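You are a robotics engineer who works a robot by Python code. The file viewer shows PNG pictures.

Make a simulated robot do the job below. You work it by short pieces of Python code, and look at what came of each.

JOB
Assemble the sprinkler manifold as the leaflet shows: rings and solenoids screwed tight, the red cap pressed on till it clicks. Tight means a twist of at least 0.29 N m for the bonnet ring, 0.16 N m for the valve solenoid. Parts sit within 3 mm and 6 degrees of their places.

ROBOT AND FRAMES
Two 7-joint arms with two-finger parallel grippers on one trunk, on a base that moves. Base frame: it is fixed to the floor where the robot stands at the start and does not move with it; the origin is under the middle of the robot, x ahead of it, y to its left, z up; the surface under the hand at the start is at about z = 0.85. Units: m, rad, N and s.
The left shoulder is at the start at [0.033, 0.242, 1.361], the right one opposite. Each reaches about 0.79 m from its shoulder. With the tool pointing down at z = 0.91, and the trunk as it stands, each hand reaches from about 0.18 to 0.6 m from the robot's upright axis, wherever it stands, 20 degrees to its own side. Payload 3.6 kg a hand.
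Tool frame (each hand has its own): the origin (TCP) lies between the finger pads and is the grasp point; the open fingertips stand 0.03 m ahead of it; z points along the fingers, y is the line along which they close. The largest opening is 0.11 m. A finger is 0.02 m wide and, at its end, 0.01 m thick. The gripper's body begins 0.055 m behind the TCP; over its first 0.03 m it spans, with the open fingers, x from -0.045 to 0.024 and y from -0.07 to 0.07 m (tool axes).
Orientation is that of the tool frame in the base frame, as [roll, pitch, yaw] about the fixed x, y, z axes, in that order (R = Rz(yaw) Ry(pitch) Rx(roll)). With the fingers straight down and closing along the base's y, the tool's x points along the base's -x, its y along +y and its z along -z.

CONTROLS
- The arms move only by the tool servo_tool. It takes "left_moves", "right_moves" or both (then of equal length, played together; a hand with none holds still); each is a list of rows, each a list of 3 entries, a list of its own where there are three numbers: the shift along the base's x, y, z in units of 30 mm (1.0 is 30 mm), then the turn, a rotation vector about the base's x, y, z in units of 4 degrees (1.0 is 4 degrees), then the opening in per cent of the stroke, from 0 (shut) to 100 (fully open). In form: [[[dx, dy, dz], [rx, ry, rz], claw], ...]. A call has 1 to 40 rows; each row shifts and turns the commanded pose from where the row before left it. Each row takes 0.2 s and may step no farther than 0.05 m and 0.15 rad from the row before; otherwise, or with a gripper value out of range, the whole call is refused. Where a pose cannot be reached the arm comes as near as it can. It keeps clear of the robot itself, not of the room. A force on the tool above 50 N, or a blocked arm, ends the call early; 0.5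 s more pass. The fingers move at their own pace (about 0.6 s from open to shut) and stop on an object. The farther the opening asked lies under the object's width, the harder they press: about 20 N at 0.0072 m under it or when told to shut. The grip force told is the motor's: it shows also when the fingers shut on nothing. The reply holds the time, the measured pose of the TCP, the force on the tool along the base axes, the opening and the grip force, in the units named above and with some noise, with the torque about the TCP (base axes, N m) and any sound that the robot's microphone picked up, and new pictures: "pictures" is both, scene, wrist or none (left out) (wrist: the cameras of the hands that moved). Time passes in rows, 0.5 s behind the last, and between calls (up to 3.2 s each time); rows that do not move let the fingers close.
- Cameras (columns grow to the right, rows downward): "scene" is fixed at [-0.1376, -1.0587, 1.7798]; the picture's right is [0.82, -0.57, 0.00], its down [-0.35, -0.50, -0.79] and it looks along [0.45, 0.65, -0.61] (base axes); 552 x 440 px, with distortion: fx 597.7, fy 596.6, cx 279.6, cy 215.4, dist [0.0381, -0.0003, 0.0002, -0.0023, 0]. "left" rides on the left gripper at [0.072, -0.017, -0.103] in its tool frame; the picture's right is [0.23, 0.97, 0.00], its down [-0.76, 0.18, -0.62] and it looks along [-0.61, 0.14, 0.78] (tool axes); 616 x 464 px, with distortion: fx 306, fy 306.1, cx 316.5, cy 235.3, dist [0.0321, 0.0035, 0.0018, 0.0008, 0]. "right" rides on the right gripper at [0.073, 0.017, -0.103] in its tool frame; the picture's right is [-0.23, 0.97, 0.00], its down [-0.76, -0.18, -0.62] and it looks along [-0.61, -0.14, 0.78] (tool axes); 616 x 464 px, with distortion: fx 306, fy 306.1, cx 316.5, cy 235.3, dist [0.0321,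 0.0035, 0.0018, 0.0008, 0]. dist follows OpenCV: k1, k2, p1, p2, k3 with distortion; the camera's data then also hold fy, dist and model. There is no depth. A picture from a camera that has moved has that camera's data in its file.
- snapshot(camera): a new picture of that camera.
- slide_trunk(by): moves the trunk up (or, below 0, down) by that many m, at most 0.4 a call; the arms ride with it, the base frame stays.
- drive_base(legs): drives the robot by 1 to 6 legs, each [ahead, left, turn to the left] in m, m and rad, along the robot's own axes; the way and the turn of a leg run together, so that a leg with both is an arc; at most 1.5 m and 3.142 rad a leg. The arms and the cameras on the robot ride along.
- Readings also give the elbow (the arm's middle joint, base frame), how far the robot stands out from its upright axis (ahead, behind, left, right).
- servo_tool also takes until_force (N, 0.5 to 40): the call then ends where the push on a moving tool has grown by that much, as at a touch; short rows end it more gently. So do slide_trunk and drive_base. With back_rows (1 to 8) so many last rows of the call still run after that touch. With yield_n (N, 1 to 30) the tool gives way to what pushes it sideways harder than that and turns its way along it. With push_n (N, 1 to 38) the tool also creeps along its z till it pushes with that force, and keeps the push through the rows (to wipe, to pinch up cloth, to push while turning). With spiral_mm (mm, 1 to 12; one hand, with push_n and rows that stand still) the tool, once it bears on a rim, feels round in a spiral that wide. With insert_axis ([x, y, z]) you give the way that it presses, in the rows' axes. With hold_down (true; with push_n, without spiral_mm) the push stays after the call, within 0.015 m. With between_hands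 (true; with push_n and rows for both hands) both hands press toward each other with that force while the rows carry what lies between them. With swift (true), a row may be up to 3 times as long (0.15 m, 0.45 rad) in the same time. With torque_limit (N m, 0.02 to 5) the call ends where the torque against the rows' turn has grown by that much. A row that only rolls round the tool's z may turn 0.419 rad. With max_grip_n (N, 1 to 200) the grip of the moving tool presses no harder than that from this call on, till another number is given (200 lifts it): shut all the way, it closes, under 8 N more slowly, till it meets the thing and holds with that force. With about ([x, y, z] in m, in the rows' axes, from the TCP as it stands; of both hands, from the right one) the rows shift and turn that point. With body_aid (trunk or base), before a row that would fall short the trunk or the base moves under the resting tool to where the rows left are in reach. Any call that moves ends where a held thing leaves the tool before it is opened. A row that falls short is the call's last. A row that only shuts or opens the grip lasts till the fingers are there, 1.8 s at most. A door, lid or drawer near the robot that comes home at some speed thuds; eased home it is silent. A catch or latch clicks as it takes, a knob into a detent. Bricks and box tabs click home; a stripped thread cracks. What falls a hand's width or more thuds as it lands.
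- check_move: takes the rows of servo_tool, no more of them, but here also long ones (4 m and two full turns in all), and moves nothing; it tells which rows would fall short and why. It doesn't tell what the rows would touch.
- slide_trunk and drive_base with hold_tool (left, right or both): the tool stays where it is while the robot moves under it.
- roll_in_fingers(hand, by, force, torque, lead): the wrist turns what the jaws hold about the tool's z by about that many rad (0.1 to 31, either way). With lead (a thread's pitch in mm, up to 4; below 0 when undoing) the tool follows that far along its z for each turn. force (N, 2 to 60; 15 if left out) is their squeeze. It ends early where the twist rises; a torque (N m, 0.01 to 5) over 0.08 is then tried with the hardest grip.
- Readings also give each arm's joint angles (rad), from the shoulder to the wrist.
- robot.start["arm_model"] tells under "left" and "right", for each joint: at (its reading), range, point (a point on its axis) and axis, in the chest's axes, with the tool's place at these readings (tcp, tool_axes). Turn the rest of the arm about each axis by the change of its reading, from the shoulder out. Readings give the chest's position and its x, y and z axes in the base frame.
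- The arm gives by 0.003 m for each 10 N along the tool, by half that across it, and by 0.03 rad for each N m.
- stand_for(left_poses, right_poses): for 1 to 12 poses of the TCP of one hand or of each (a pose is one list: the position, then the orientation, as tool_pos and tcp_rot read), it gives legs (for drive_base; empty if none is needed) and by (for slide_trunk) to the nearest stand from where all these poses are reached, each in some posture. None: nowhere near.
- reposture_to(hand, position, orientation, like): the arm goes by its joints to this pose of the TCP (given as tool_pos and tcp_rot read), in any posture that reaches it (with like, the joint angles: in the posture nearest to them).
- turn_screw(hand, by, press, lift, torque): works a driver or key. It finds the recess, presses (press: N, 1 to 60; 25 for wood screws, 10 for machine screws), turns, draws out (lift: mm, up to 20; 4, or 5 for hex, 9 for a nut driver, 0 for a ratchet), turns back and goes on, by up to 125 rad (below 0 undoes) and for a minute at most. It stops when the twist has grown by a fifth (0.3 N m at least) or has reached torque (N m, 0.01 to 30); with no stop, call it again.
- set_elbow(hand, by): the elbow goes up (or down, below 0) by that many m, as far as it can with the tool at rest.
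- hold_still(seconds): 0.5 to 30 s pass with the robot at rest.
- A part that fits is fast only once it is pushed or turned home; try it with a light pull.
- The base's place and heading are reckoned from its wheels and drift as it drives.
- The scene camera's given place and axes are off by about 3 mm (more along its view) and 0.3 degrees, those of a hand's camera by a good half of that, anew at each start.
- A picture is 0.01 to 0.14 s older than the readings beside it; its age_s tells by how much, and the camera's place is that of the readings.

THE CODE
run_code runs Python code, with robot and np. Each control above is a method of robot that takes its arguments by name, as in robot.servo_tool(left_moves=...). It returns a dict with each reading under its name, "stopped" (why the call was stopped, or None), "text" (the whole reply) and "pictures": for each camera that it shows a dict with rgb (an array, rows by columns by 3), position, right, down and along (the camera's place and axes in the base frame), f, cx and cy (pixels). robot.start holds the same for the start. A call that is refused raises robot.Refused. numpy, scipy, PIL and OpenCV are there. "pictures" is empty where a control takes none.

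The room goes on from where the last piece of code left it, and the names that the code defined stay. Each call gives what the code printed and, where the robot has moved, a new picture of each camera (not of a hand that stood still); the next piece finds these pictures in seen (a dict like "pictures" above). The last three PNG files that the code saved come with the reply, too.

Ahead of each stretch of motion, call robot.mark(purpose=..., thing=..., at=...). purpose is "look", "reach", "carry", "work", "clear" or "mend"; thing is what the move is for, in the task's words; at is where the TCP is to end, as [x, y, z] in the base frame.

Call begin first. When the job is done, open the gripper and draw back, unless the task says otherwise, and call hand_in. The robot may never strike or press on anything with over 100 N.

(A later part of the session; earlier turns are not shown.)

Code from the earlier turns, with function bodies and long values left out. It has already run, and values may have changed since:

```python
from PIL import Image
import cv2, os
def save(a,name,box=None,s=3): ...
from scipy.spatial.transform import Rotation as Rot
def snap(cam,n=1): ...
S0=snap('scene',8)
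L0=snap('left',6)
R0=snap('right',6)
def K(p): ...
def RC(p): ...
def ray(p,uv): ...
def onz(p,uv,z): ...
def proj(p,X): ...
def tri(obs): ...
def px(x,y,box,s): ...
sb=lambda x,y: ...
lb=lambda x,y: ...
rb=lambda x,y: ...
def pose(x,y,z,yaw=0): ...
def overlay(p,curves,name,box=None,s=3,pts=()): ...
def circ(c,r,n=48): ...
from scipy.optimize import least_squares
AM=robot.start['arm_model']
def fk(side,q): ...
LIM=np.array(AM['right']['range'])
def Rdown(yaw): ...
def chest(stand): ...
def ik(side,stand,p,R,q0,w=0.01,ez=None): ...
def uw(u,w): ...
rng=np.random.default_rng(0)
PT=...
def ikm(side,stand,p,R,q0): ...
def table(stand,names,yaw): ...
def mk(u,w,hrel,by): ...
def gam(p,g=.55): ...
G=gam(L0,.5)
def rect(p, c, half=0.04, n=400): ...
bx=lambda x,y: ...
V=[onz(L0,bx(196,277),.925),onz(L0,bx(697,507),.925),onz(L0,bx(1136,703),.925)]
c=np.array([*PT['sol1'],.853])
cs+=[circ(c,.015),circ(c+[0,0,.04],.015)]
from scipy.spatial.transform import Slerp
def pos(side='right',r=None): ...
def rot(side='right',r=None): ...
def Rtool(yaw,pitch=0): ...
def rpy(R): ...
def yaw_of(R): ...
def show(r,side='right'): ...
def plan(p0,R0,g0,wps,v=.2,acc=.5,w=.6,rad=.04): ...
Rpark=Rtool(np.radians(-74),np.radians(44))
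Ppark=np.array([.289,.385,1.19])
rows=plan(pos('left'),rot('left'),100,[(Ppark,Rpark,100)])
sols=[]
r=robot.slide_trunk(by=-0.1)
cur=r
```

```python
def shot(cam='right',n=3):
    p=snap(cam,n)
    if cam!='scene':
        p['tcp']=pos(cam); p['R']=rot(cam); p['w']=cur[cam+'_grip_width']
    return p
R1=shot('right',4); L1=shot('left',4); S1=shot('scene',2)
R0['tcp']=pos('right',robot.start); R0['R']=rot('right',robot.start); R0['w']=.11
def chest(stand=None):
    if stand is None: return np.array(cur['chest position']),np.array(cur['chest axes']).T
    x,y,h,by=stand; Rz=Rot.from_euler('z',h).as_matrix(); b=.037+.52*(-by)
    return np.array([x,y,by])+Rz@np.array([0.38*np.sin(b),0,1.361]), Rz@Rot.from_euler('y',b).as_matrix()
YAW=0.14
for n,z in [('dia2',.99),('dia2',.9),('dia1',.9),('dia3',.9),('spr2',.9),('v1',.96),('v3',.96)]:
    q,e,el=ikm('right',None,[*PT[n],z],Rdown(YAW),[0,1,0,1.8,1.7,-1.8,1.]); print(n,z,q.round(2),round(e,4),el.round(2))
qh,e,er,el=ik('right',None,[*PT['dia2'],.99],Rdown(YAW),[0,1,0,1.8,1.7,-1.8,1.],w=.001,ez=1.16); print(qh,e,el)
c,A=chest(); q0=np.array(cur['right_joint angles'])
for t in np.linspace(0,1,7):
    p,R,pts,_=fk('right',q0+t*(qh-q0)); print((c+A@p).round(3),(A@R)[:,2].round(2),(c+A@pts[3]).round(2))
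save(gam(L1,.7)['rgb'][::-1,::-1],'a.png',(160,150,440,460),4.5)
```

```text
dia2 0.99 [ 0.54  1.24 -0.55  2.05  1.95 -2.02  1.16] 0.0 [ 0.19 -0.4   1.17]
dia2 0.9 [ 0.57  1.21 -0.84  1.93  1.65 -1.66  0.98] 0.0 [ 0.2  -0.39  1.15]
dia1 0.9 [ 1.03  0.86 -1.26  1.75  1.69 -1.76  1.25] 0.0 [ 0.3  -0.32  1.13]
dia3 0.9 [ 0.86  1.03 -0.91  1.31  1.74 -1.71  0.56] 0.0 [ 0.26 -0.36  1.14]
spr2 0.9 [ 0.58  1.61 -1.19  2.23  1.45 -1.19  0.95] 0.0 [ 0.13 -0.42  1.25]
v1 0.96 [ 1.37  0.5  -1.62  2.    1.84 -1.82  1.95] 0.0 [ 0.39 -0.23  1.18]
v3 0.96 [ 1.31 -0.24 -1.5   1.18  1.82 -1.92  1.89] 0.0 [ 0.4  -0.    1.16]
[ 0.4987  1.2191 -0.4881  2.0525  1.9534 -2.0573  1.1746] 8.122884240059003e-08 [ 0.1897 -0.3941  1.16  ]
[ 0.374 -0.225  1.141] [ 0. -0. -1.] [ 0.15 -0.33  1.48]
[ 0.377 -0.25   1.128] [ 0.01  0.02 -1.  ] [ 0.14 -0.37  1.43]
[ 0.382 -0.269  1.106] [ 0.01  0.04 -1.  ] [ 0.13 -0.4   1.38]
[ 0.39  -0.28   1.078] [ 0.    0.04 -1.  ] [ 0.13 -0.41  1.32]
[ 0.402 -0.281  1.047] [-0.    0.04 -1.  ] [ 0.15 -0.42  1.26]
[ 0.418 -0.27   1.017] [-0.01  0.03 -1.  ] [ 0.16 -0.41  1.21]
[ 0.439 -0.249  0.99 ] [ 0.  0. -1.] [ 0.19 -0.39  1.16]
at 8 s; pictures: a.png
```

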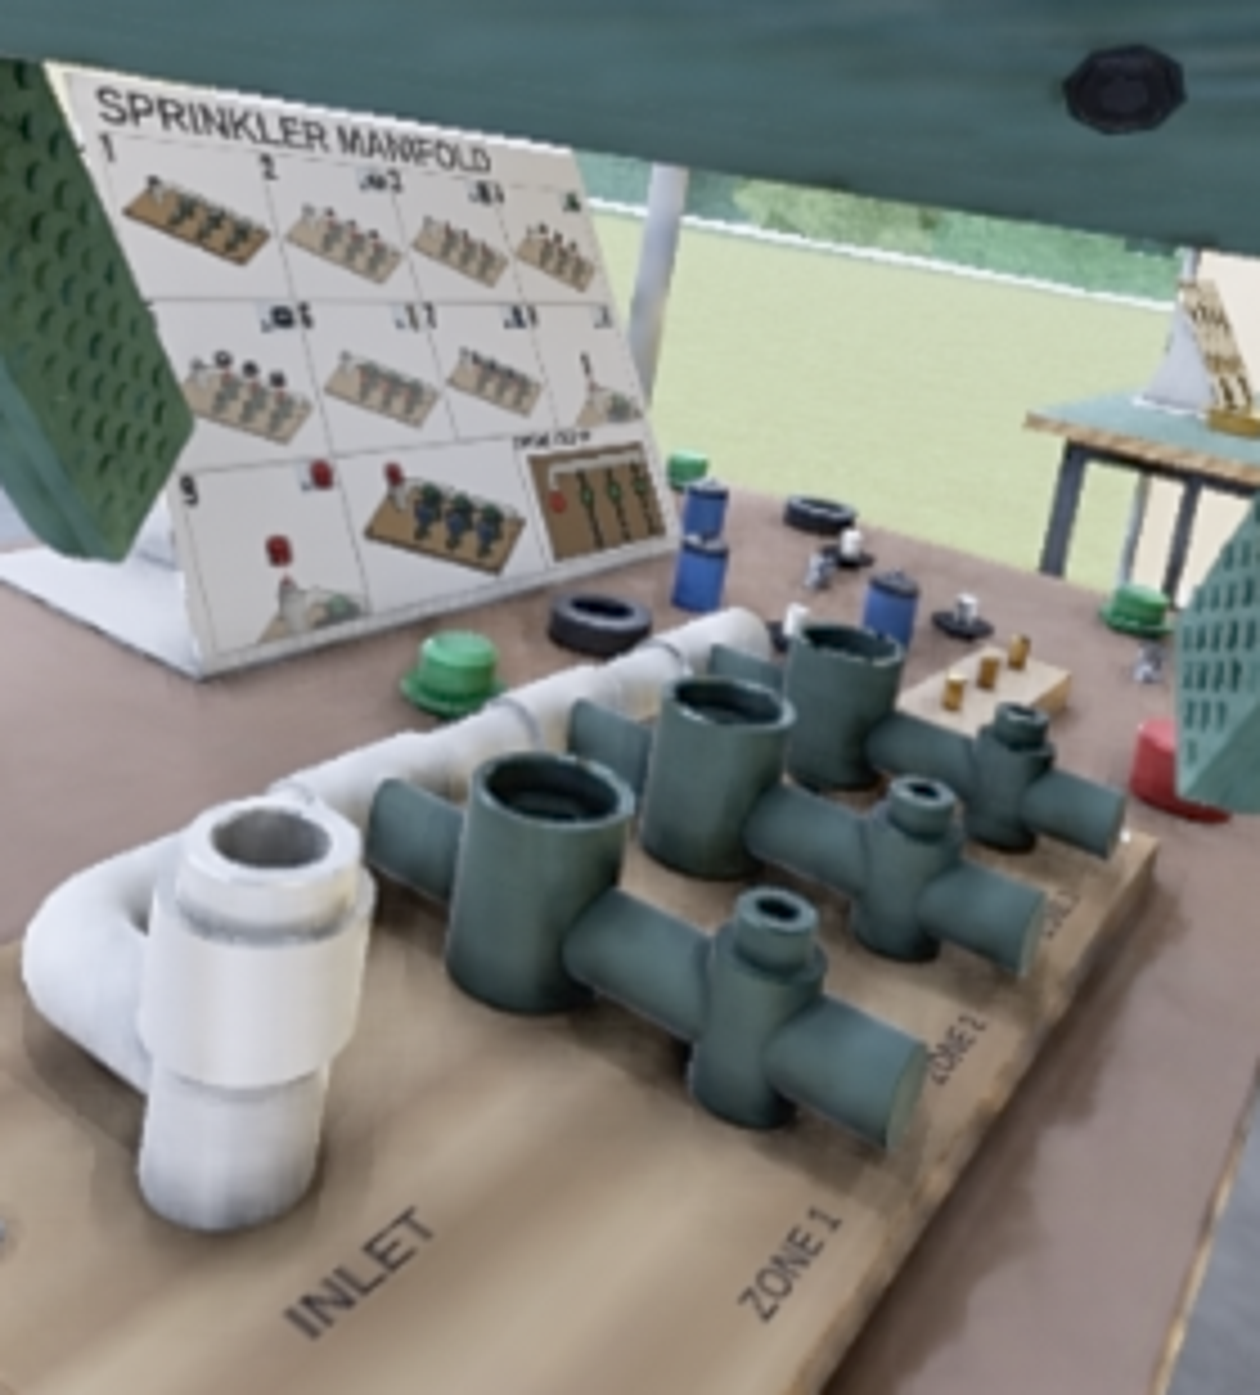

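```python
robot.mark(purpose='reach',thing='diaphragm',at=[0.44,-0.249,0.90])
r=robot.reposture_to(hand='right',position=[*PT['dia2'],.98],orientation=rpy(Rdown(YAW)),like=list(map(float,qh))); cur=r; show(r)
R2=shot('right',4)
save(gam(R2,.7)['rgb'],'a.png',(130,0,530,300),4)
```

```text
t10.7 stop=None pos=[ 0.4387 -0.2491  0.9782] yaw=0.136 z=[-0.004  0.    -1.   ] F=[-0.3, 0.3, -0.4] M=[-0.04, -0.03, -0.05] w=0.1101 gf=0.1
   q [0.452, 1.187, -0.454, 2.04, 1.923, -2.066, 1.169] el [0.1891, -0.391, 1.1471] chest [0.0995, 0.1352, 1.2627]
at 11 s; pictures: scene, right, a.png
```

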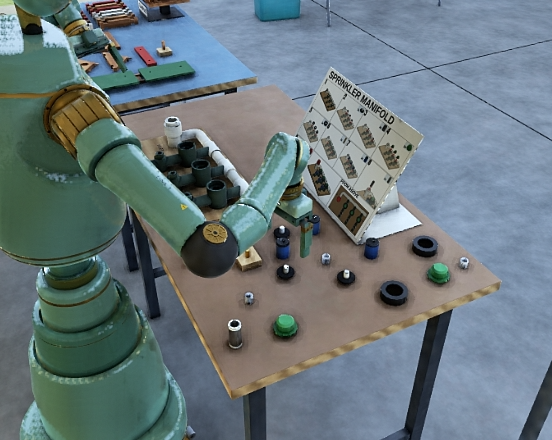

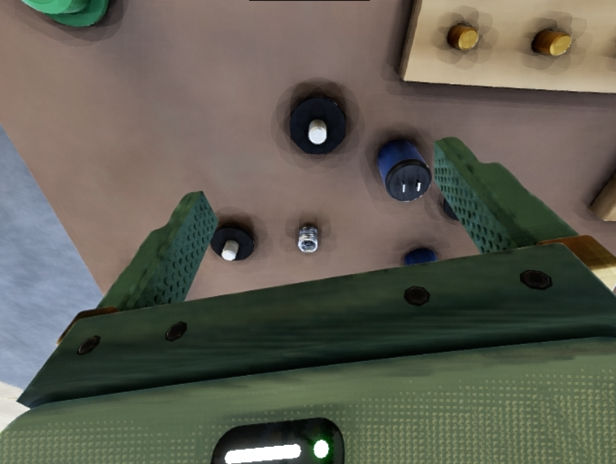

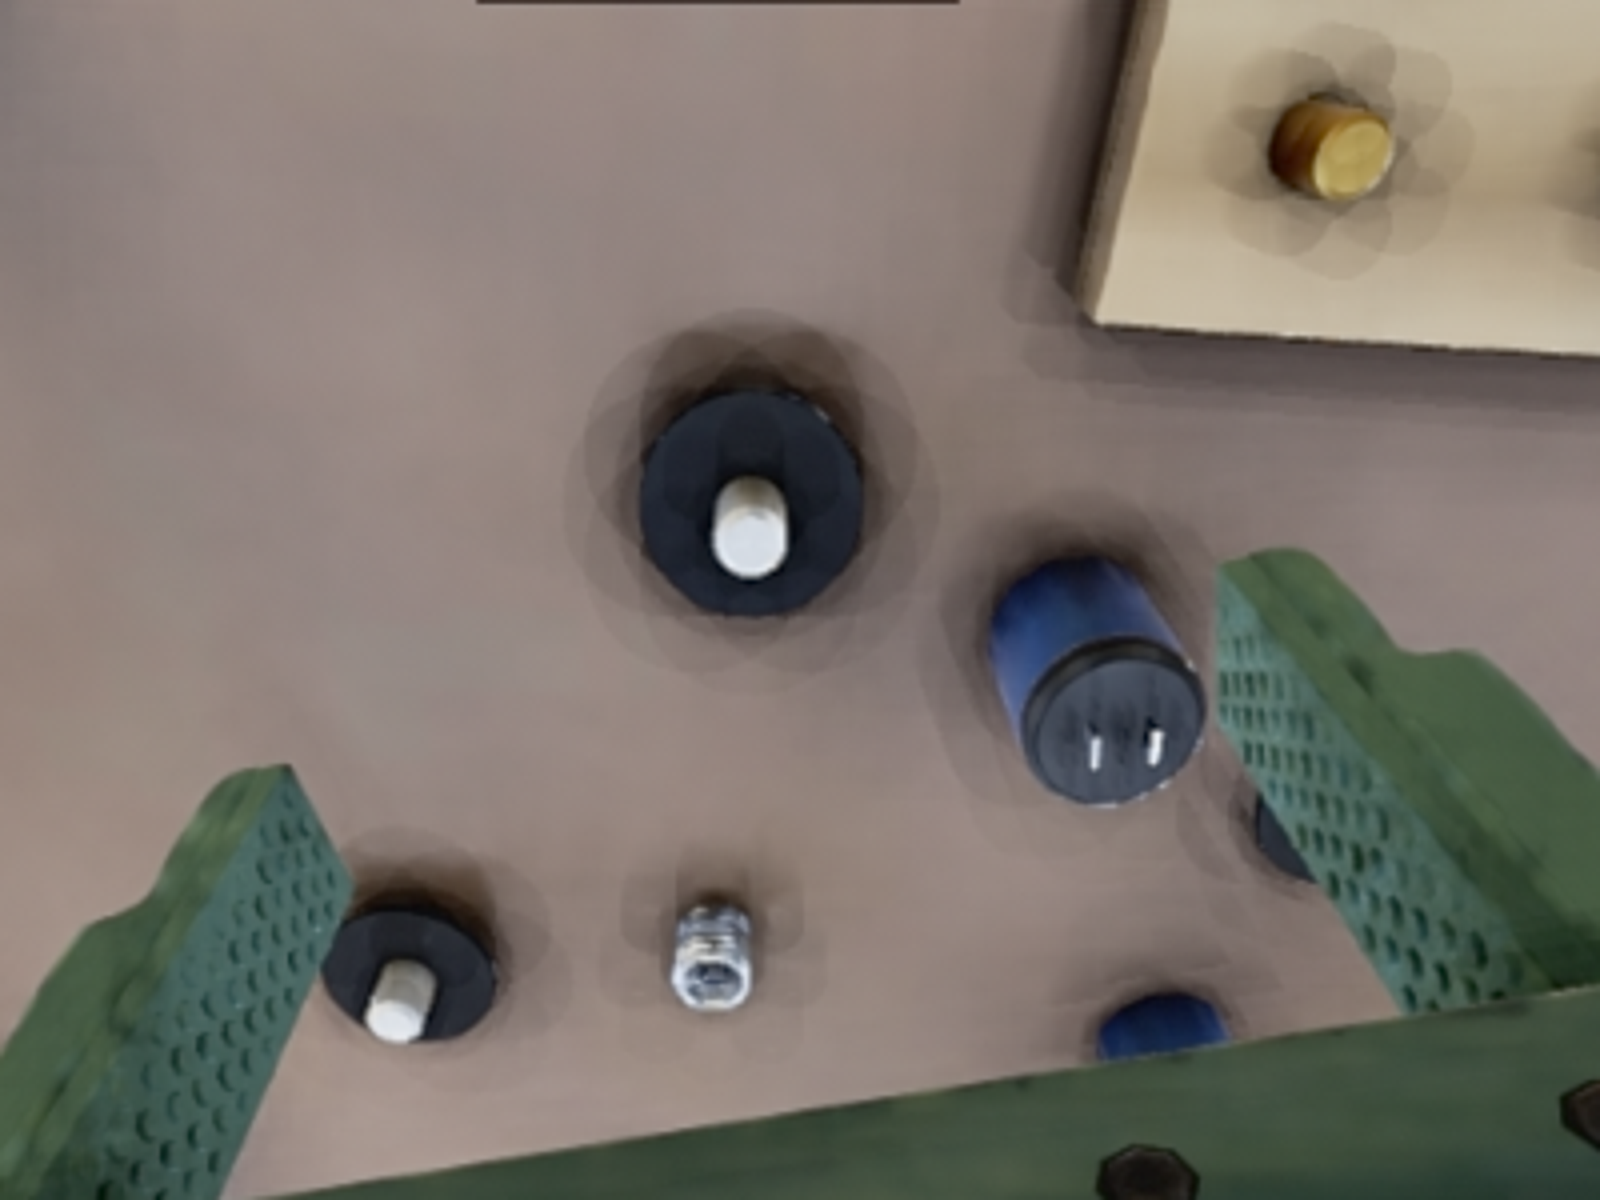

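```python
from scipy.ndimage import map_coordinates, gaussian_filter1d
def snap(cam,n=1):
    ps=[robot.snapshot(camera=cam)['pictures'][cam] for i in range(n)]
    p=dict(ps[-1]); a=np.mean([q['rgb'].astype(np.float32) for q in ps],0)
    p['rgb']=np.clip(a+.5,0,255).astype(np.uint8); p['all']=[a]
    p['position']=np.mean([q['position'] for q in ps],0); p['spread']=np.std([q['position'] for q in ps],0)
    M=Rot.from_matrix([RC(q) for q in ps]).mean().as_matrix(); p['right'],p['down'],p['along']=M.T
    return p
t=snap('right',5); print(t['spread'],t['position'],R2['position'])
for p in (R0,R1,R2): print(p['R'].T@(p['position']-p['tcp']),(p['R'].T@RC(p)).T.ravel())
def img(p): return np.mean(p['all'],0) if 'all' in p else p['rgb'].astype(float)
def edges(p,c,r,arc=(-180,180),k=3,pol=0,n=48,ch=None,thr=4):
    """arc in degrees, 0 = the side away from the camera; pol +1: brighter outside"""
    c=np.array(c,float); a0=np.arctan2(*(c-p['position'])[1::-1]); t=a0+np.radians(np.linspace(*arc,n,endpoint=False))
    d=np.stack([np.cos(t),np.sin(t),0*t],1); u=proj(p,c+r*d)
    tg=proj(p,c+r*d+1e-4*np.cross([0,0,1],d))-u; nn=np.stack([tg[:,1],-tg[:,0]],1); nn/=np.linalg.norm(nn,axis=1)[:,None]
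    nn*=np.sign(((proj(p,c+1.05*r*d)-u)*nn).sum(1))[:,None]
    I=255*(img(p)/255)**.8; s=np.arange(-k-1.5,k+1.51,.1); out=[]
    for ui,ni in zip(u,nn):
        xy=ui+s[:,None]*ni
        if xy.min()<2 or xy[:,0].max()>I.shape[1]-2 or xy[:,1].max()>I.shape[0]-2: continue
        pr=np.stack([map_coordinates(I[...,j],[xy[:,1],xy[:,0]],order=1) for j in range(3)],1)
        g=gaussian_filter1d(pr,6,axis=0,order=1,mode='nearest')*10
        gg=np.linalg.norm(g,axis=1)/1.73 if pol==0 else pol*(g@(np.array(ch) if ch is not None else np.ones(3)/3))
        m=np.abs(s)<=k; i=np.argmax(np.where(m,gg,-1e9))
        if gg[i]>thr and abs(s[i])<k-.05: out.append(xy[i])
    return np.array(out).reshape(-1,2)
def rays(p,uv):
    q=cv2.undistortPoints(np.array(uv,float).reshape(-1,1,2),K(p),np.array(p['dist'],float))[:,0]
    return np.c_[q,np.ones(len(q))]@RC(p).T
def cres(p,uv,c,r):
    d=rays(p,uv); X=p['position']+d*((c[2]-p['position'][2])/d[:,2])[:,None]
    return np.hypot(X[:,0]-c[0],X[:,1]-c[1])-r
def fitc(ps,c,r,freez=False,freer=True,it=3,k=4,**kw):
    c=np.array(c,float); ps=ps if isinstance(ps,list) else [ps]; cs=[c.copy()]*len(ps)
    for i in range(it):
        E=[edges(p,c,r,k=k if i==0 else max(2,k/2),**kw) for p in ps]
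        def un(x): return np.array([x[0],x[1],x[2] if freez else c[2]]),(x[3] if freer else r)
        s=least_squares(lambda x:np.concatenate([cres(p,e,*un(x))*1000 for p,e in zip(ps,E) if len(e)]),[*c,r],loss='cauchy',f_scale=.25,x_scale=1e-3)
        c,r=un(s.x)
    return c,r,float(np.median(np.abs(s.fun))),E
# pin top centre in three pictures
for p,uv in [(R1,(309,141.5)),(R2,px(751,543,(130,0),4))]: print(onz(p,uv,.875))
print(tri([(R1,(309,141.5)),(R2,px(751,543,(130,0),4))]))
for p in (R0,R1,R2):
    c0=onz(p,{id(R1):(309,141.5),id(R2):px(751,543,(130,0),4),id(R0):rb(622,552)}[id(p)],.875)
    c,r_,e,E=fitc(p,c0,.0058,arc=(-100,100),pol=-1,k=2.5); print('pin',c,r_,e)
    c,r_,e,E=fitc(p,c0-[0,0,.017],.0195,arc=(-120,120),pol=1); print('disc',c,r_,e)
```

```text
[0. 0. 0.] [ 0.3671 -0.2423  1.0822] [ 0.3671 -0.2423  1.0822]
[ 0.0715  0.0174 -0.1034] [-0.2291  0.9734  0.0014 -0.762  -0.1785 -0.6225 -0.6057 -0.1437  0.7825]
[ 0.0735  0.0163 -0.1034] [-0.2267  0.974   0.0018 -0.7624 -0.1762 -0.6225 -0.606  -0.1426  0.7825]
[ 0.0704  0.0165 -0.1037] [-0.2281  0.9736 -0.0003 -0.7613 -0.1784 -0.6234 -0.607  -0.1419  0.782 ]
[ 0.442  -0.2504  0.875 ]
[ 0.4434 -0.2489  0.875 ]
(array([ 0.4367, -0.2485,  0.891 ]), [array([0.2, 0.6]), array([-0.3, -1.2])])
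pin [ 0.4429 -0.249   0.875 ] 0.006539099579852717 0.03808169331689969
disc [ 0.4428 -0.2486  0.858 ] 0.02144332435156004 0.3155708093633448
pin [ 0.4428 -0.2505  0.875 ] 0.006208714500136995 0.10588074340789258
disc [ 0.4431 -0.2502  0.858 ] 0.021002961234449145 0.3895075163096451
pin [ 0.443  -0.2491  0.875 ] 0.0061788106414394795 0.035888756810967176
disc [ 0.4435 -0.2489  0.858 ] 0.020689009841476456 0.20624514313695788
at 11 s; pictures: none, as the robot has not moved
```

```python
a=robot.snapshot(camera='right')['pictures']['right']; b=robot.snapshot(camera='right')['pictures']['right']
print(np.abs(a['rgb'].astype(float)-b['rgb']).mean())
for i in range(4):
    r=robot.hold_still(seconds=.5); cur=r; p=robot.snapshot(camera='right')['pictures']['right']
    print(r['clock'],pos(),r['right_tcp_rot'],p['position'],p['along'],rot().T@(p['position']-pos()))
print(r['text'])
```

```text
4.947102645917301
11.2 [ 0.4386 -0.2492  0.9784] [3.14, -0.004, -3.006] [ 0.3669 -0.2423  1.0824] [ 0.6178 -0.0583 -0.7841] [ 0.0705  0.0167 -0.1037]
11.7 [ 0.4386 -0.2492  0.9784] [3.141, -0.004, -3.006] [ 0.3669 -0.2424  1.0824] [ 0.6177 -0.0583 -0.7842] [ 0.0705  0.0165 -0.1037]
12.2 [ 0.4386 -0.2492  0.9784] [3.14, -0.004, -3.006] [ 0.3669 -0.2424  1.0824] [ 0.6177 -0.0583 -0.7842] [ 0.0705  0.0166 -0.1037]
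12.7 [ 0.4386 -0.2492  0.9784] [3.14, -0.004, -3.006] [ 0.3669 -0.2424  1.0824] [ 0.6177 -0.0583 -0.7842] [ 0.0705  0.0166 -0.1037]
clock: 12.7
left_tool_pos: [0.3545, 0.52, 1.0898]
left_tcp_rot: [-3.14, 0.773, 1.851]
left_force: [0.1, 0.6, 0.2]
left_mean force: [-0.34, -0.09, 0.41]
left_moment: [0.02, -0.03, -0.01]
left_grip_width: 0.1099
left_gripper_force: 0.0
left_joint angles: [-0.576, 1.023, 0.895, 2.143, -1.768, 1.887, 1.494]
left_elbow: [0.043, 0.6565, 1.1349]
right_tool_pos: [0.4386, -0.2492, 0.9784]
right_tcp_rot: [3.14, -0.004, -3.006]
right_force: [-0.2, 0.2, 0.8]
right_mean force: [0.01, 0.1, 0.02]
right_moment: [-0.03, 0.01, 0.01]
right_grip_width: 0.1101
right_gripper_force: 0.0
right_joint angles: [0.45, 1.189, -0.454, 2.04, 1.923, -2.066, 1.169]
right_elbow: [0.1872, -0.3904, 1.1493]
trunk travel left (down, up): [-0.374, 0.389]
robot x, y, heading: [0.0673, 0.1324, -0.0]
stands out: [0.428, 0.325, 0.591, 0.603]
chest position: [0.0994, 0.1352, 1.2627]
chest axes: [[0.9961, 0.0014, -0.0888], [-0.0014, 1.0, 0.0], [0.0888, 0.0001, 0.9961]]
at 13 s; pictures: scene
```

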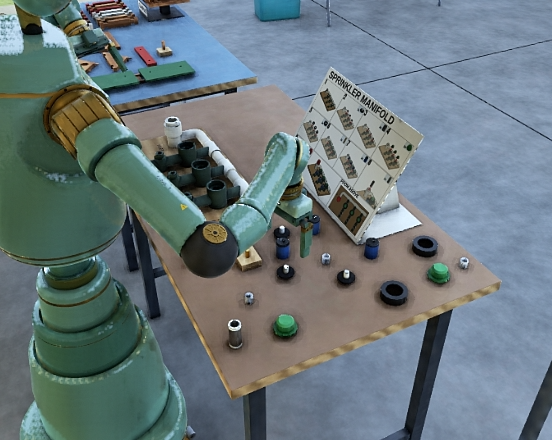

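```python
Mtc=Rot.from_matrix([p['R'].T@RC(p) for p in (R0,R2)]).mean().as_matrix()   # camera axes in tool frame
Otc=np.array([.073,.017,-.103])
def toolcam(p):
    q=dict(p); q['position']=Otc.copy(); q['right'],q['down'],q['along']=Mtc.T; return q
def tcpc(p):
    R=RC(p)@Mtc.T; return p['position']-R@Otc,R
tc=toolcam(R2)
for (x,y),Y in [((289,766),-.055),((353,884),-.055),((1219,566),.055),((1218,722),.055)]:
    uv=px(x,y,(130,0),4); d=ray(tc,uv)
    print(Otc+d*(Y-Otc[1])/d[1], Otc+d*(.03-Otc[2])/d[2])
def fing(w): 
    return [np.array([[.01,s*w/2,-.03],[.01,s*w/2,.03],[-.01,s*w/2,.03],[-.01,s*w/2,-.03]]) for s in (1,-1)]+[np.array([[.01,s*w/2,.03],[.01,s*(w/2+.01),.03],[.01,s*(w/2+.01),.01]]) for s in (1,-1)]
im1=overlay(gam(tc,.7),fing(.11),None,(140,170,240,290),8); im2=overlay(gam(tc,.7),fing(.11),None,(410,120,510,240),8)
def cat(ims,name,cols=None):
    cols=cols or len(ims); w=max(i.width for i in ims); h=max(i.height for i in ims); rows=-(-len(ims)//cols)
    o=Image.new('RGB',(w*cols,h*rows))
    for k,i in enumerate(ims): o.paste(i,((k%cols)*w,(k//cols)*h))
    o.save(name)
cat([im1,im2],'a.png')
print(tcpc(R2)[0],tcpc(R1)[0],R1['tcp'],tcpc(R0)[0],R0['tcp'])
```

```text
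[ 0.0113 -0.055   0.0277] [ 0.0102 -0.0563  0.03  ]
[-0.0069 -0.055   0.0277] [-0.0083 -0.0563  0.03  ]
[0.0113 0.055  0.0273] [0.01   0.0558 0.03  ]
[-0.008   0.055   0.0271] [-0.0098  0.0558  0.03  ]
[ 0.4414 -0.2491  0.9789] [ 0.375  -0.2252  1.1409] [ 0.3756 -0.2245  1.1405] [ 0.3093 -0.3602  1.2395] [ 0.3079 -0.3605  1.2391]
at 13 s; pictures: a.png
```

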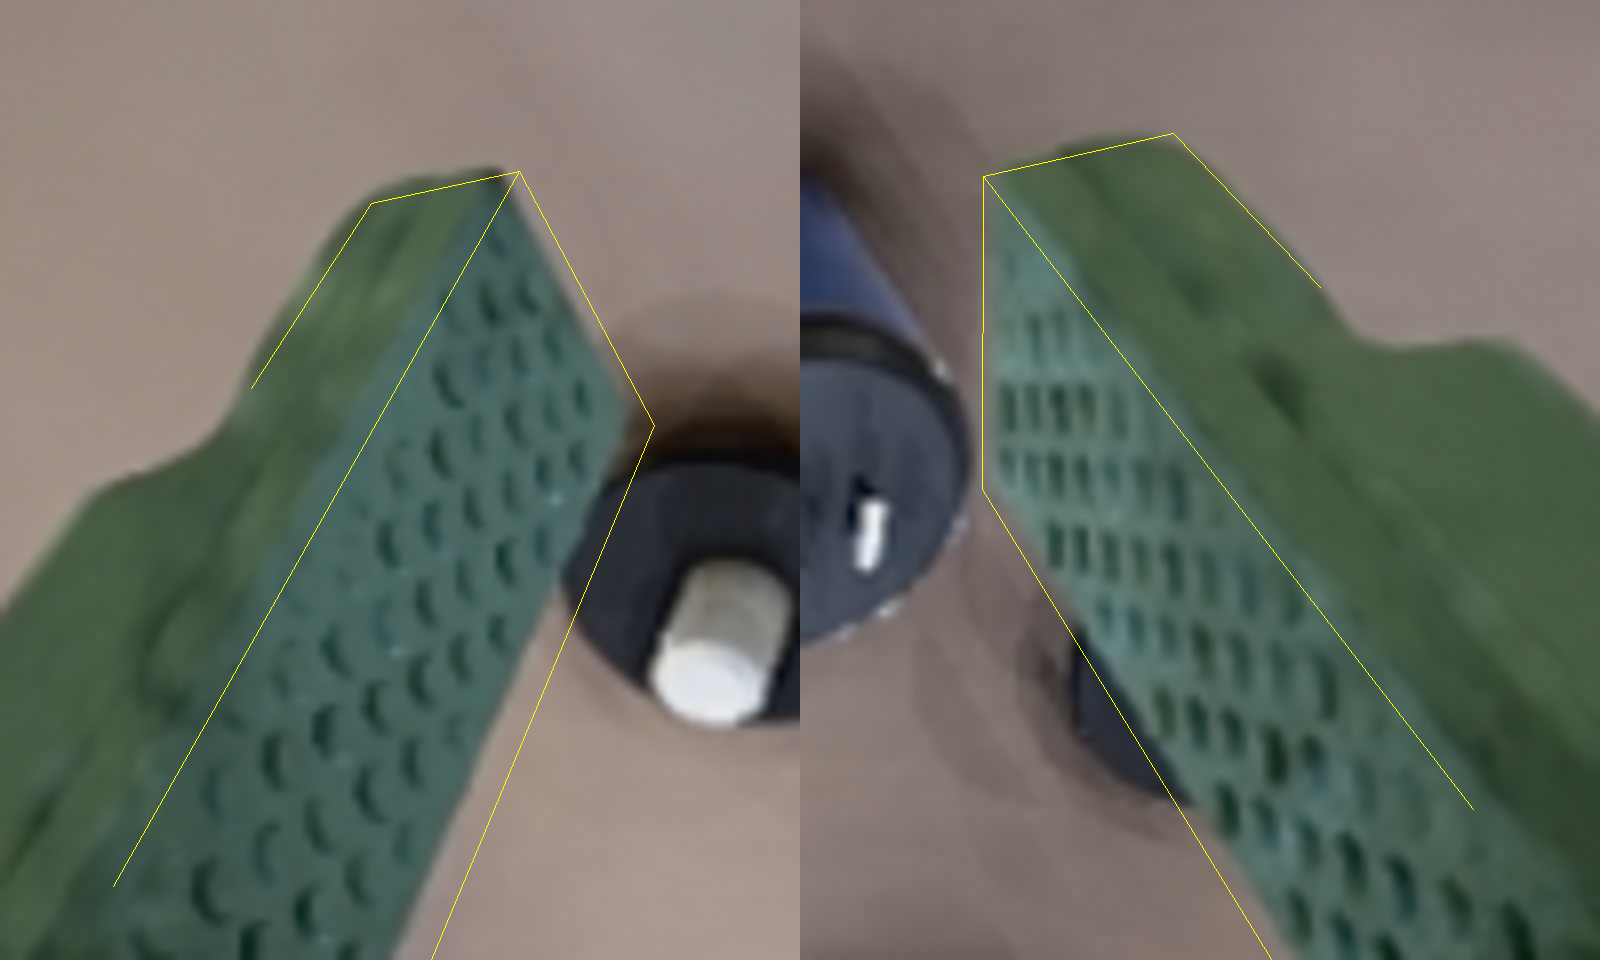

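```python
CMD=dict(p=np.array([*PT['dia2'],.98]),R=Rdown(YAW),g=100.)
VIEWS=[R0,R1,R2]
def go(wps,v=.2,acc=.5,w=.6,rad=.04,tail=0,check=True,quiet=False,**kw):
    global cur
    rows=plan(CMD['p'],CMD['R'],CMD['g'],wps,v,acc,w,rad); rows+=[[[0,0,0],[0,0,0],rows[-1][2]]]*tail
    if check:
        t=robot.check_move(right_moves=rows)['text']
        if 'fall short' in t and 'no row' not in t.lower(): raise RuntimeError(t)
    r=robot.servo_tool(right_moves=rows,**kw); cur=r
    for p,R,g in wps:
        CMD['p']=np.array(p,float)
        if R is not None: CMD['R']=R
    CMD['g']=rows[-1][2]
    if r['stopped']: CMD['p']=pos().copy()
    if not quiet: show(r)
    return r
def look(n=3):
    p=shot('right',n); p['tc'],p['Rc']=tcpc(p); p['cmd']=CMD['p'].copy(); VIEWS.append(p)
    print('   cam-tcp',p['tc'],'-cmd',(p['tc']-CMD['p'])*1000,'read-cmd',(p['tcp']-CMD['p'])*1000,'zc',p['Rc'][:,2])
    return p
pc=lambda w:w/.11*100
print(robot.check_move(right_moves=[[[0,0,-1],[0,0,0],50]])['text'])
go([(CMD['p']+[.003,0,-.055],None,pc(.028))],v=.1,acc=.3,tail=1,check=False)
R3=look()
save(gam(R3,.7)['rgb'],'a.png',(220,80,420,260),7)
```

```text
every row is in reach
t14.1 stop=None pos=[ 0.4433 -0.2509  0.9233] yaw=0.136 z=[-0.004  0.    -1.   ] F=[-0.5, -0.1, 0.0] M=[0.02, 0.01, -0.03] w=0.0277 gf=0.1
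   q [0.358, 1.101, -0.463, 1.955, 1.735, -1.957, 1.052] el [0.1823, -0.3774, 1.1201] chest [0.0993, 0.1352, 1.2627]
    right joints allow a turn about the tool's z of : [1.92, -4.189]
   cam-tcp [ 0.4435 -0.25    0.9244] -cmd [ 0.9646 -0.5698 -0.576 ] read-cmd [ 0.8 -1.5 -1.7] zc [-0.0037 -0.0003 -1.    ]
at 14 s; pictures: scene, right, a.png
```

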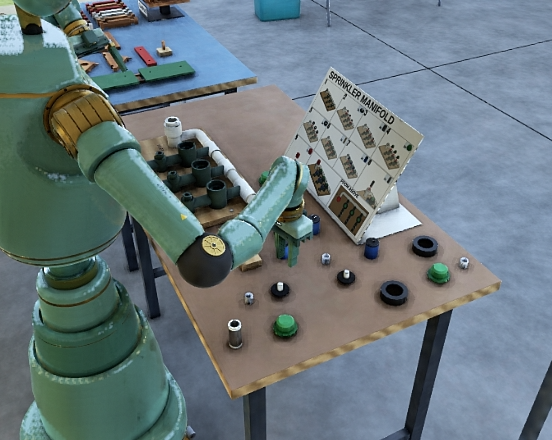

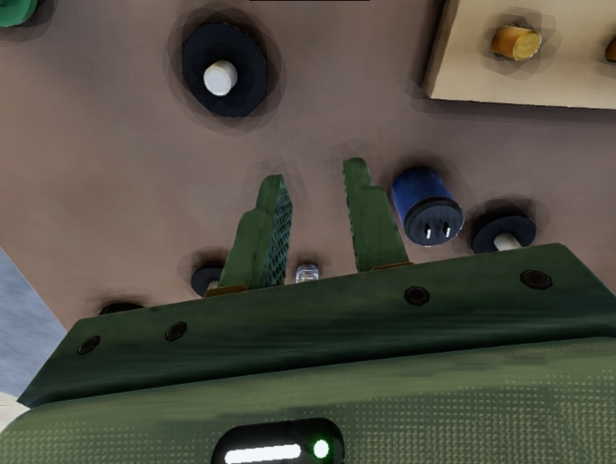

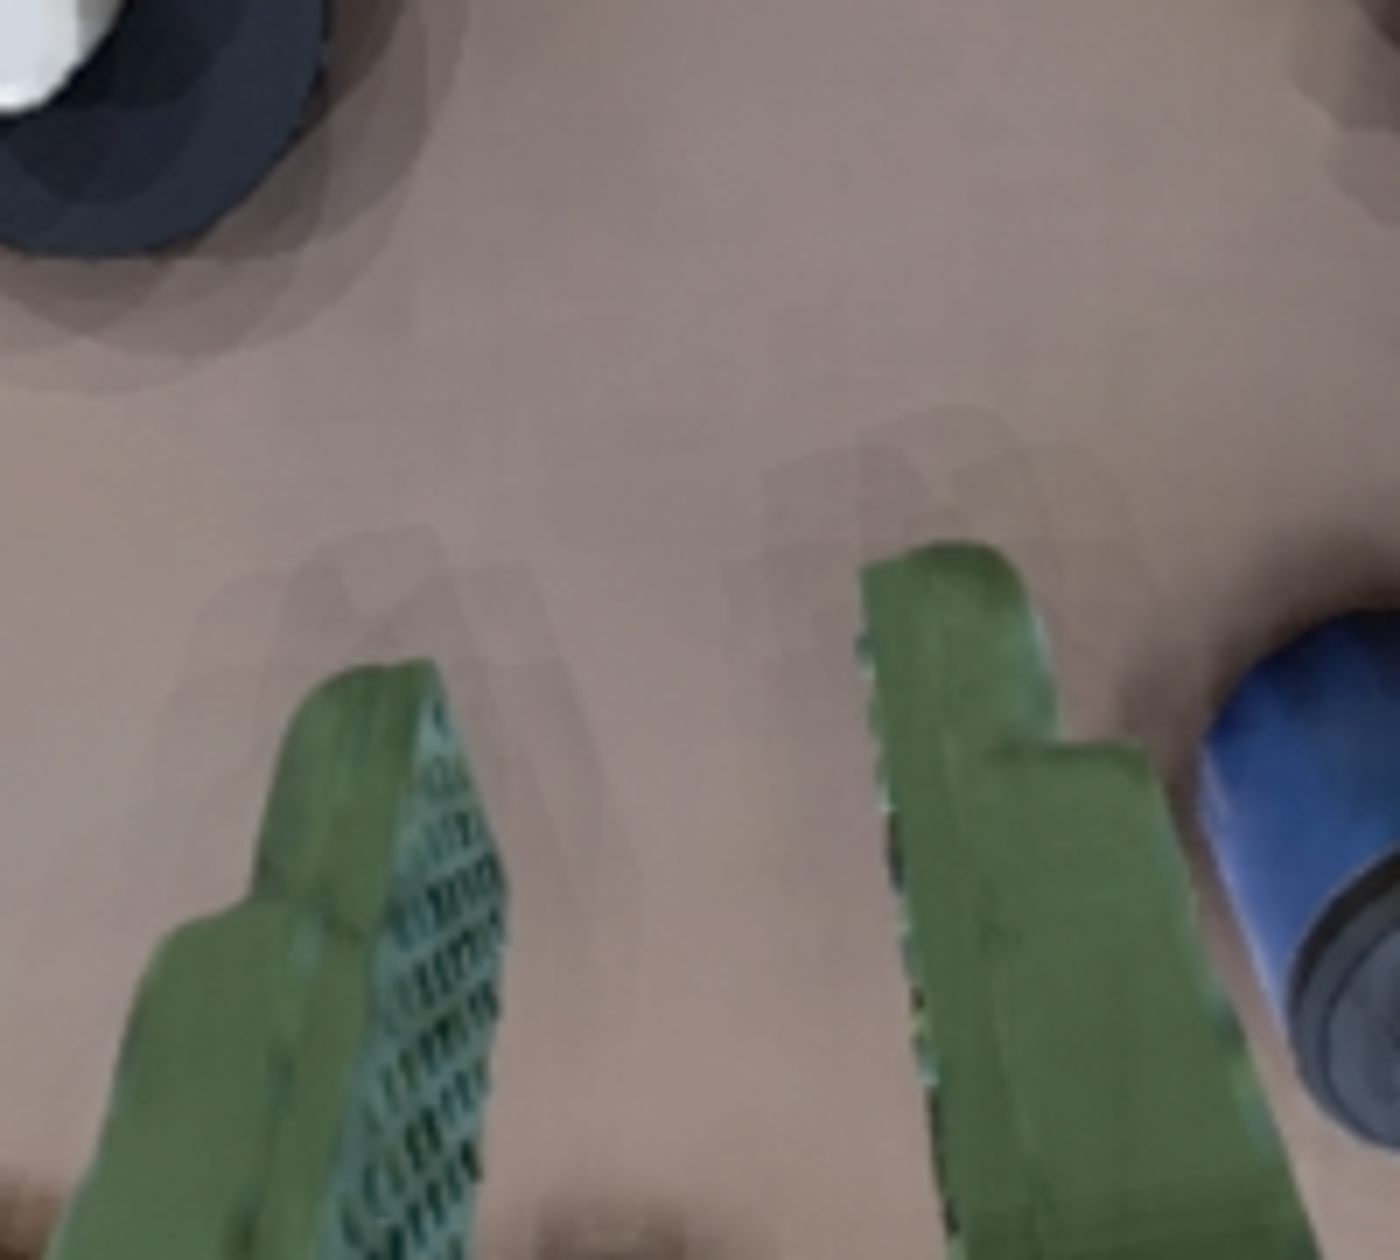

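```python
c0=onz(R3,(218,78),.875)
c,r_,e,E=fitc(R3,c0,.0062,arc=(-100,100),pol=-1,k=3); print('pin',c,r_,e)
for z in (.854,.857,.86):
    c2,r2,e,E=fitc(R3,[c[0],c[1],z],.0205,arc=(-180,180),pol=1); print('disc',c2,r2,e)
print('sol',onz(R3,(434,222),.893),onz(R2,px(1115,730,(130,0),4),.893),tri([(R3,(434,223)),(R2,px(1115,730,(130,0),4))]))
S2=shot('scene',3)
print(onz(S2,(280,285),.875))
cat([overlay(gam(S2,.7),[],None,(170,170,490,360),4)],'a.png')
overlay(gam(R3,.7),[circ(c,r_),circ(c2,r2)],'b.png',(160,0,300,140),7)
tc=toolcam(R3)
for (x,y),Y in [((432,660),-.01385),((512,890),-.01385),((862,568),.01385)]:
    uv=px(x,y,(220,80),7); d=ray(tc,uv)
    print(Otc+d*(.0275-Otc[2])/d[2], Otc+d*(.03-Otc[2])/d[2])
```

```text
pin [ 0.3966 -0.2911  0.875 ] 0.0060865945073527395 0.036402357276096343
disc [ 0.3974 -0.2926  0.854 ] 0.02139795572157487 0.16402793887785108
disc [ 0.3969 -0.2917  0.857 ] 0.02101399593751743 0.16742216926114023
disc [ 0.3964 -0.2909  0.86  ] 0.020653547882210493 0.1732247927419897
sol [ 0.4718 -0.1892  0.893 ] [ 0.4753 -0.1888  0.893 ] (array([ 0.4813, -0.1852,  0.8819]), [array([-1. ,  0.6]), array([ 0.8, -0.5])])
[ 0.3938 -0.2899  0.875 ]
[ 0.0115 -0.0145  0.0275] [ 0.0104 -0.0151  0.03  ]
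[-0.0073 -0.0143  0.0275] [-0.0089 -0.0149  0.03  ]
[0.0115 0.0147 0.0275] [0.0103 0.0147 0.03  ]
at 14 s; pictures: a.png, b.png
```

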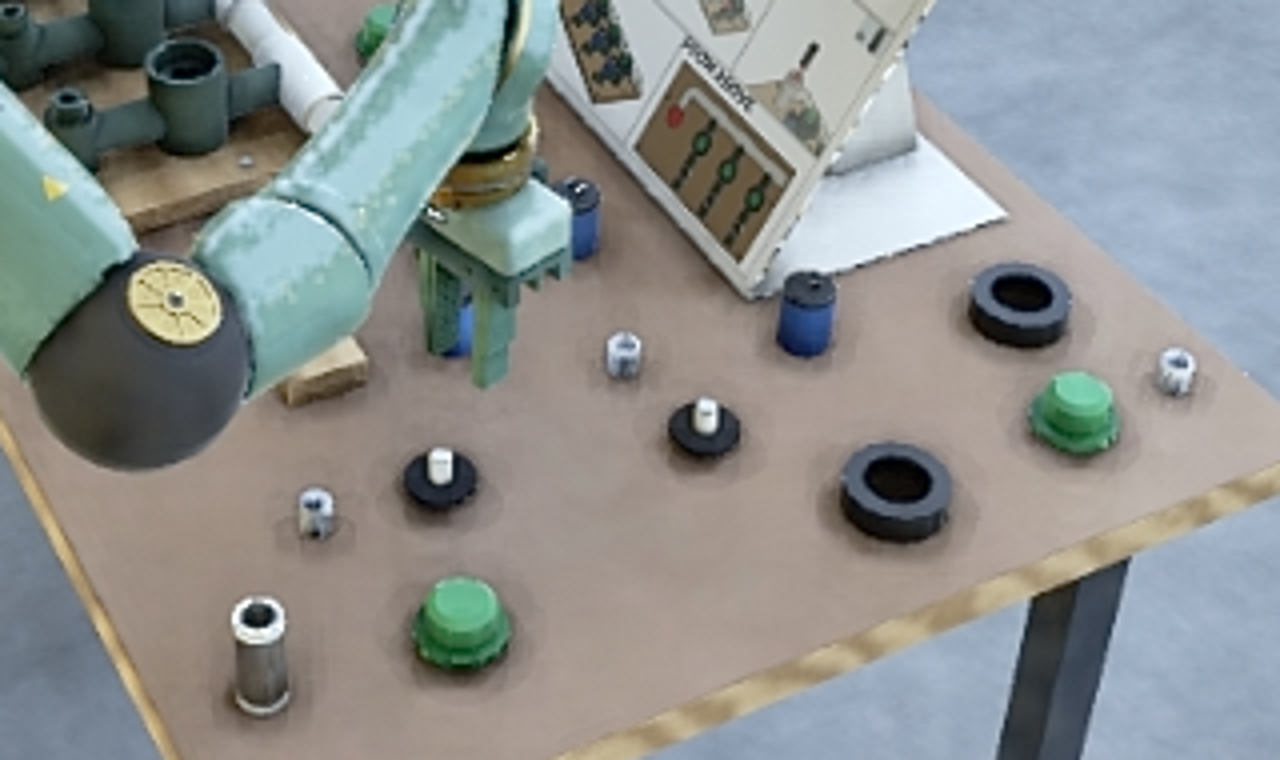

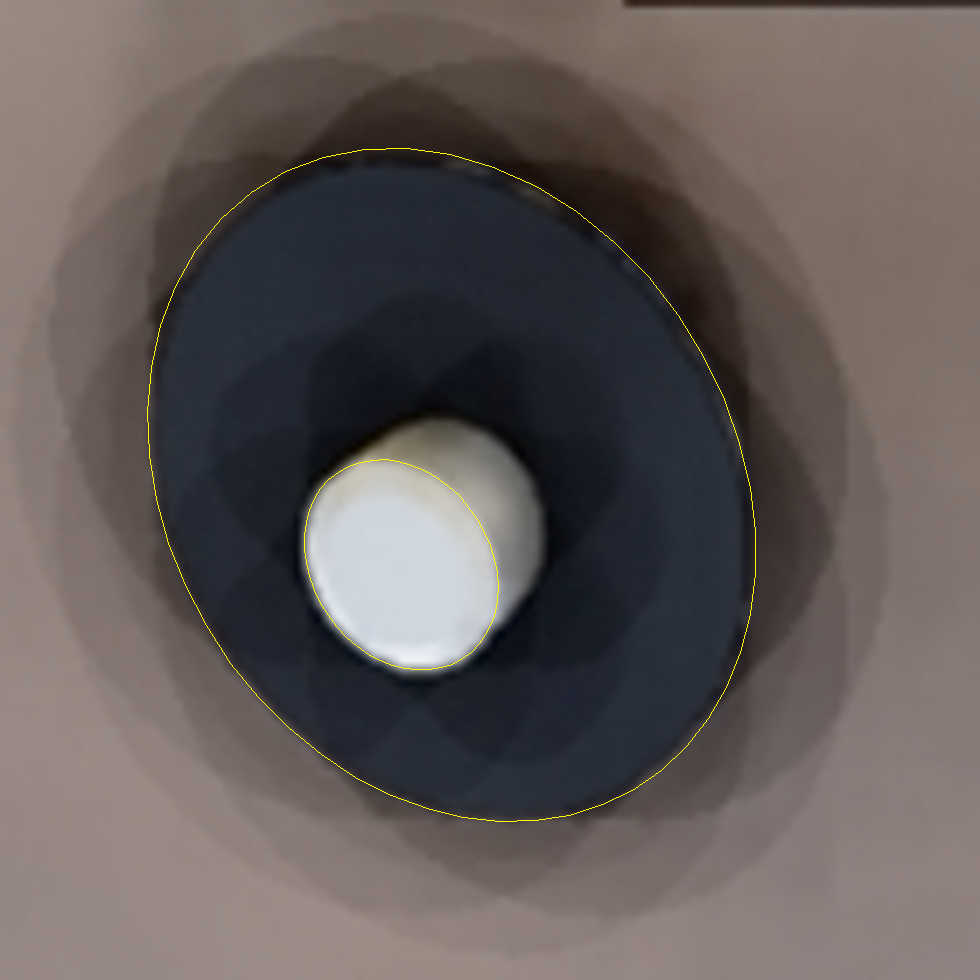

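```python
FC=np.array([.0007,-.0002,0])   # finger middle in the tool frame
robot.mark(purpose='reach',thing='diaphragm',at=[0.397,-0.291,0.898])
go([([.3965,-.2905,.918],None,pc(.026))],v=.1,acc=.3,tail=1)
R4=look()
c,r_,e,E=fitc([R3,R4],[.3966,-.291,.875],.0061,freez=True,arc=(-90,90),pol=-1,k=3); print('pin',c,r_,e)
c2,r2,e,E=fitc([R3,R4],[.3966,-.291,.861],.0205,freez=True,arc=(-70,70),pol=1); print('disc',c2,r2,e)
overlay(gam(R4,.7),[circ(c,r_),circ(c2,r2)],'a.png',(240,100,400,240),8)
```

```text
t15.5 stop=None pos=[ 0.3989 -0.2899  0.9181] yaw=0.144 z=[-0.001 -0.001 -1.   ] F=[-0.5, -0.3, 0.1] M=[-0.03, 0.0, 0.01] w=0.026 gf=0.0
   q [0.014, 1.311, -0.264, 2.026, 1.686, -1.669, 0.878] el [0.1392, -0.4052, 1.1662] chest [0.0979, 0.1337, 1.2624]
    right joints allow a turn about the tool's z of : [2.094, -3.84]
   cam-tcp [ 0.3994 -0.2909  0.9176] -cmd [ 2.9011 -0.3907 -0.3972] read-cmd [2.4 0.6 0.1] zc [ 0.0001  0.0004 -1.    ]
pin [ 0.3692 -0.2432  1.0277] 2.3324382272920316e-08 1.5947382894824645e-07
disc [ 0.3959 -0.2899  0.8635] 0.02021527163504718 0.1138713608058832
at 16 s; pictures: scene, right, a.png
```

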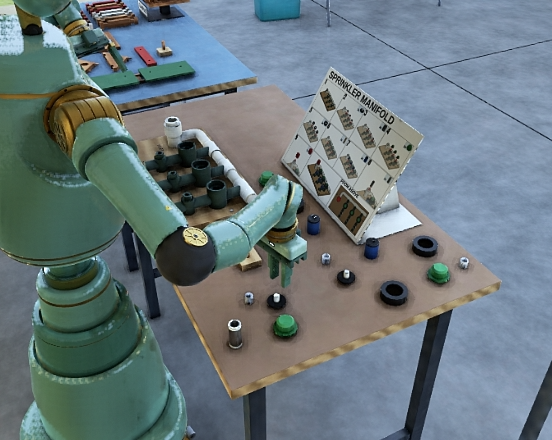

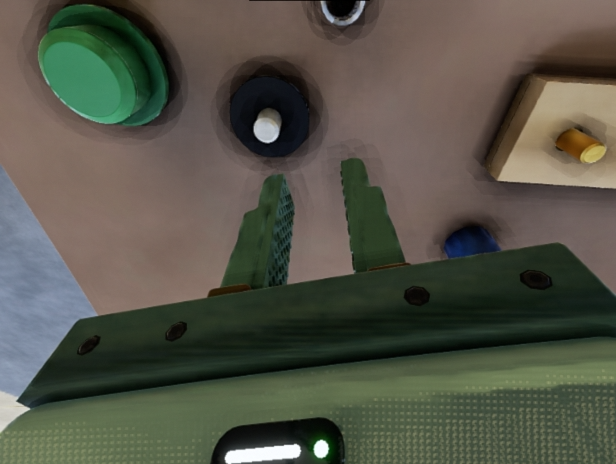

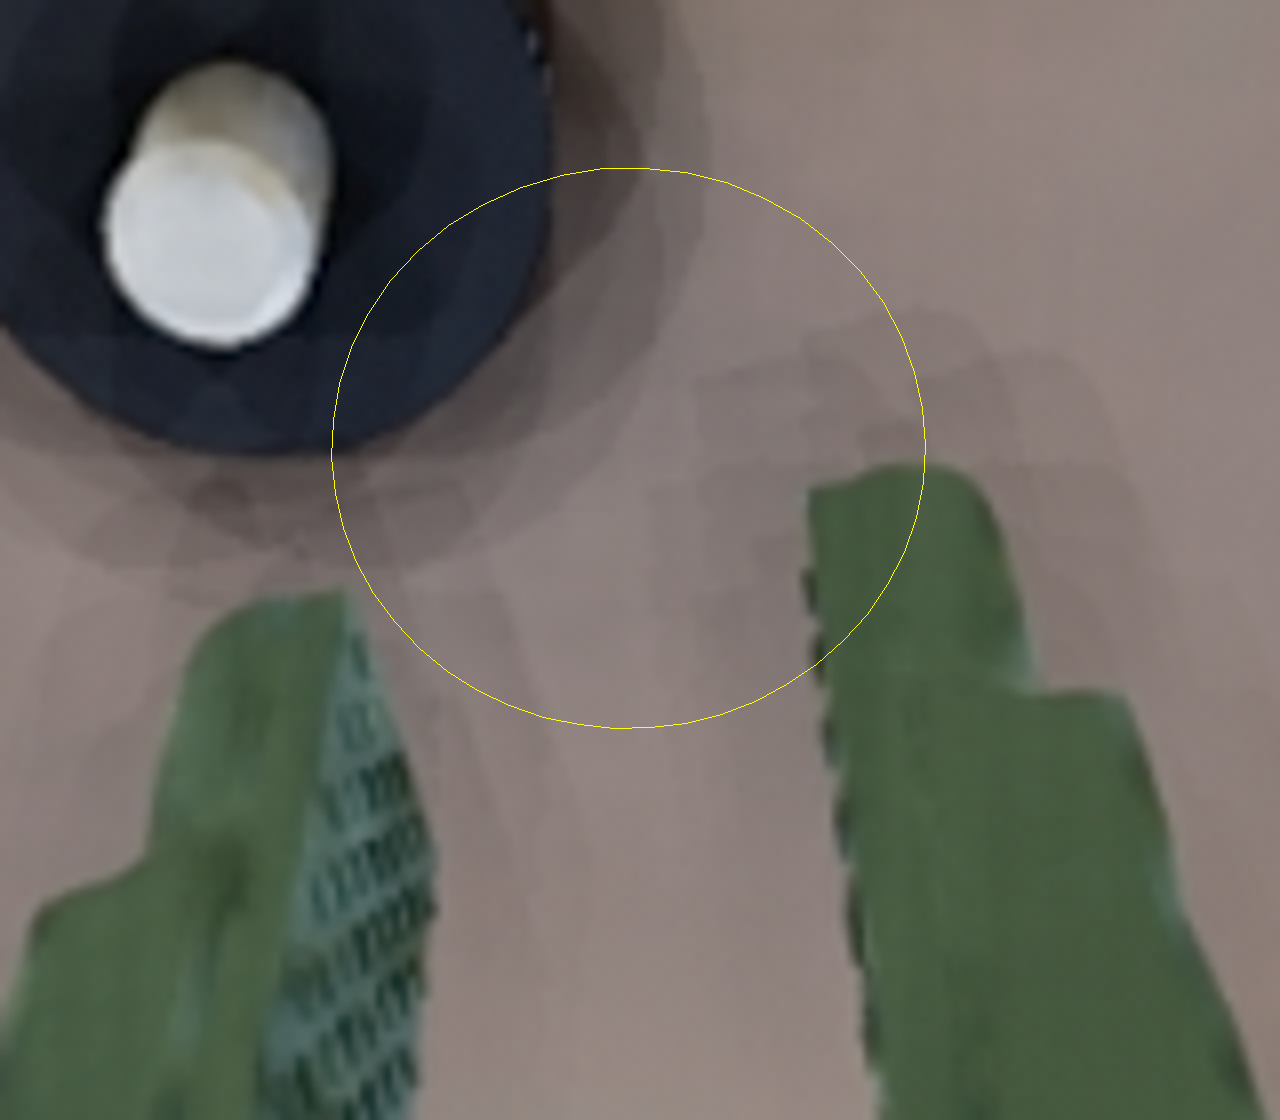

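```python
c,r_,e,E=fitc(R4,onz(R4,(266.5,130),.877),.006,arc=(-100,100),pol=-1,k=3); print('pin',c,r_,e)
r=robot.hold_still(seconds=1.0); cur=r
R5=look()
c,r_,e,E=fitc(R5,c,.006,arc=(-100,100),pol=-1,k=3); print('pin',c,r_,e)
c2,r2,e,E=fitc(R5,[c[0],c[1],.862],.0203,arc=(-100,100),pol=1,k=4); print('disc',c2,r2,e)
c3,r3,e,E=fitc(R5,[c[0],c[1],.862],.006,arc=(100,260),pol=-1,k=3); print('pinbase',c3,r3,e)
overlay(gam(R5,.7),[circ(c,r_),circ(c2,r2),circ(c3,r3)],'a.png',(200,50,360,190),8)
```

```text
pin [ 0.3736 -0.3129  0.877 ] 0.005997582904122363 0.04567075970774142
   cam-tcp [ 0.3996 -0.2909  0.9175] -cmd [ 3.0725 -0.3677 -0.4857] read-cmd [2.5 0.7 0. ] zc [-0.0011  0.0004 -1.    ]
pin [ 0.3736 -0.3128  0.877 ] 0.0060300410753759606 0.03729813869793319
disc [ 0.3734 -0.3128  0.862 ] 0.020396640222977016 0.16705745892752788
pinbase [ 0.3737 -0.313   0.862 ] 0.005859422715324745 0.04881253942971148
at 17 s; pictures: scene, a.png
```

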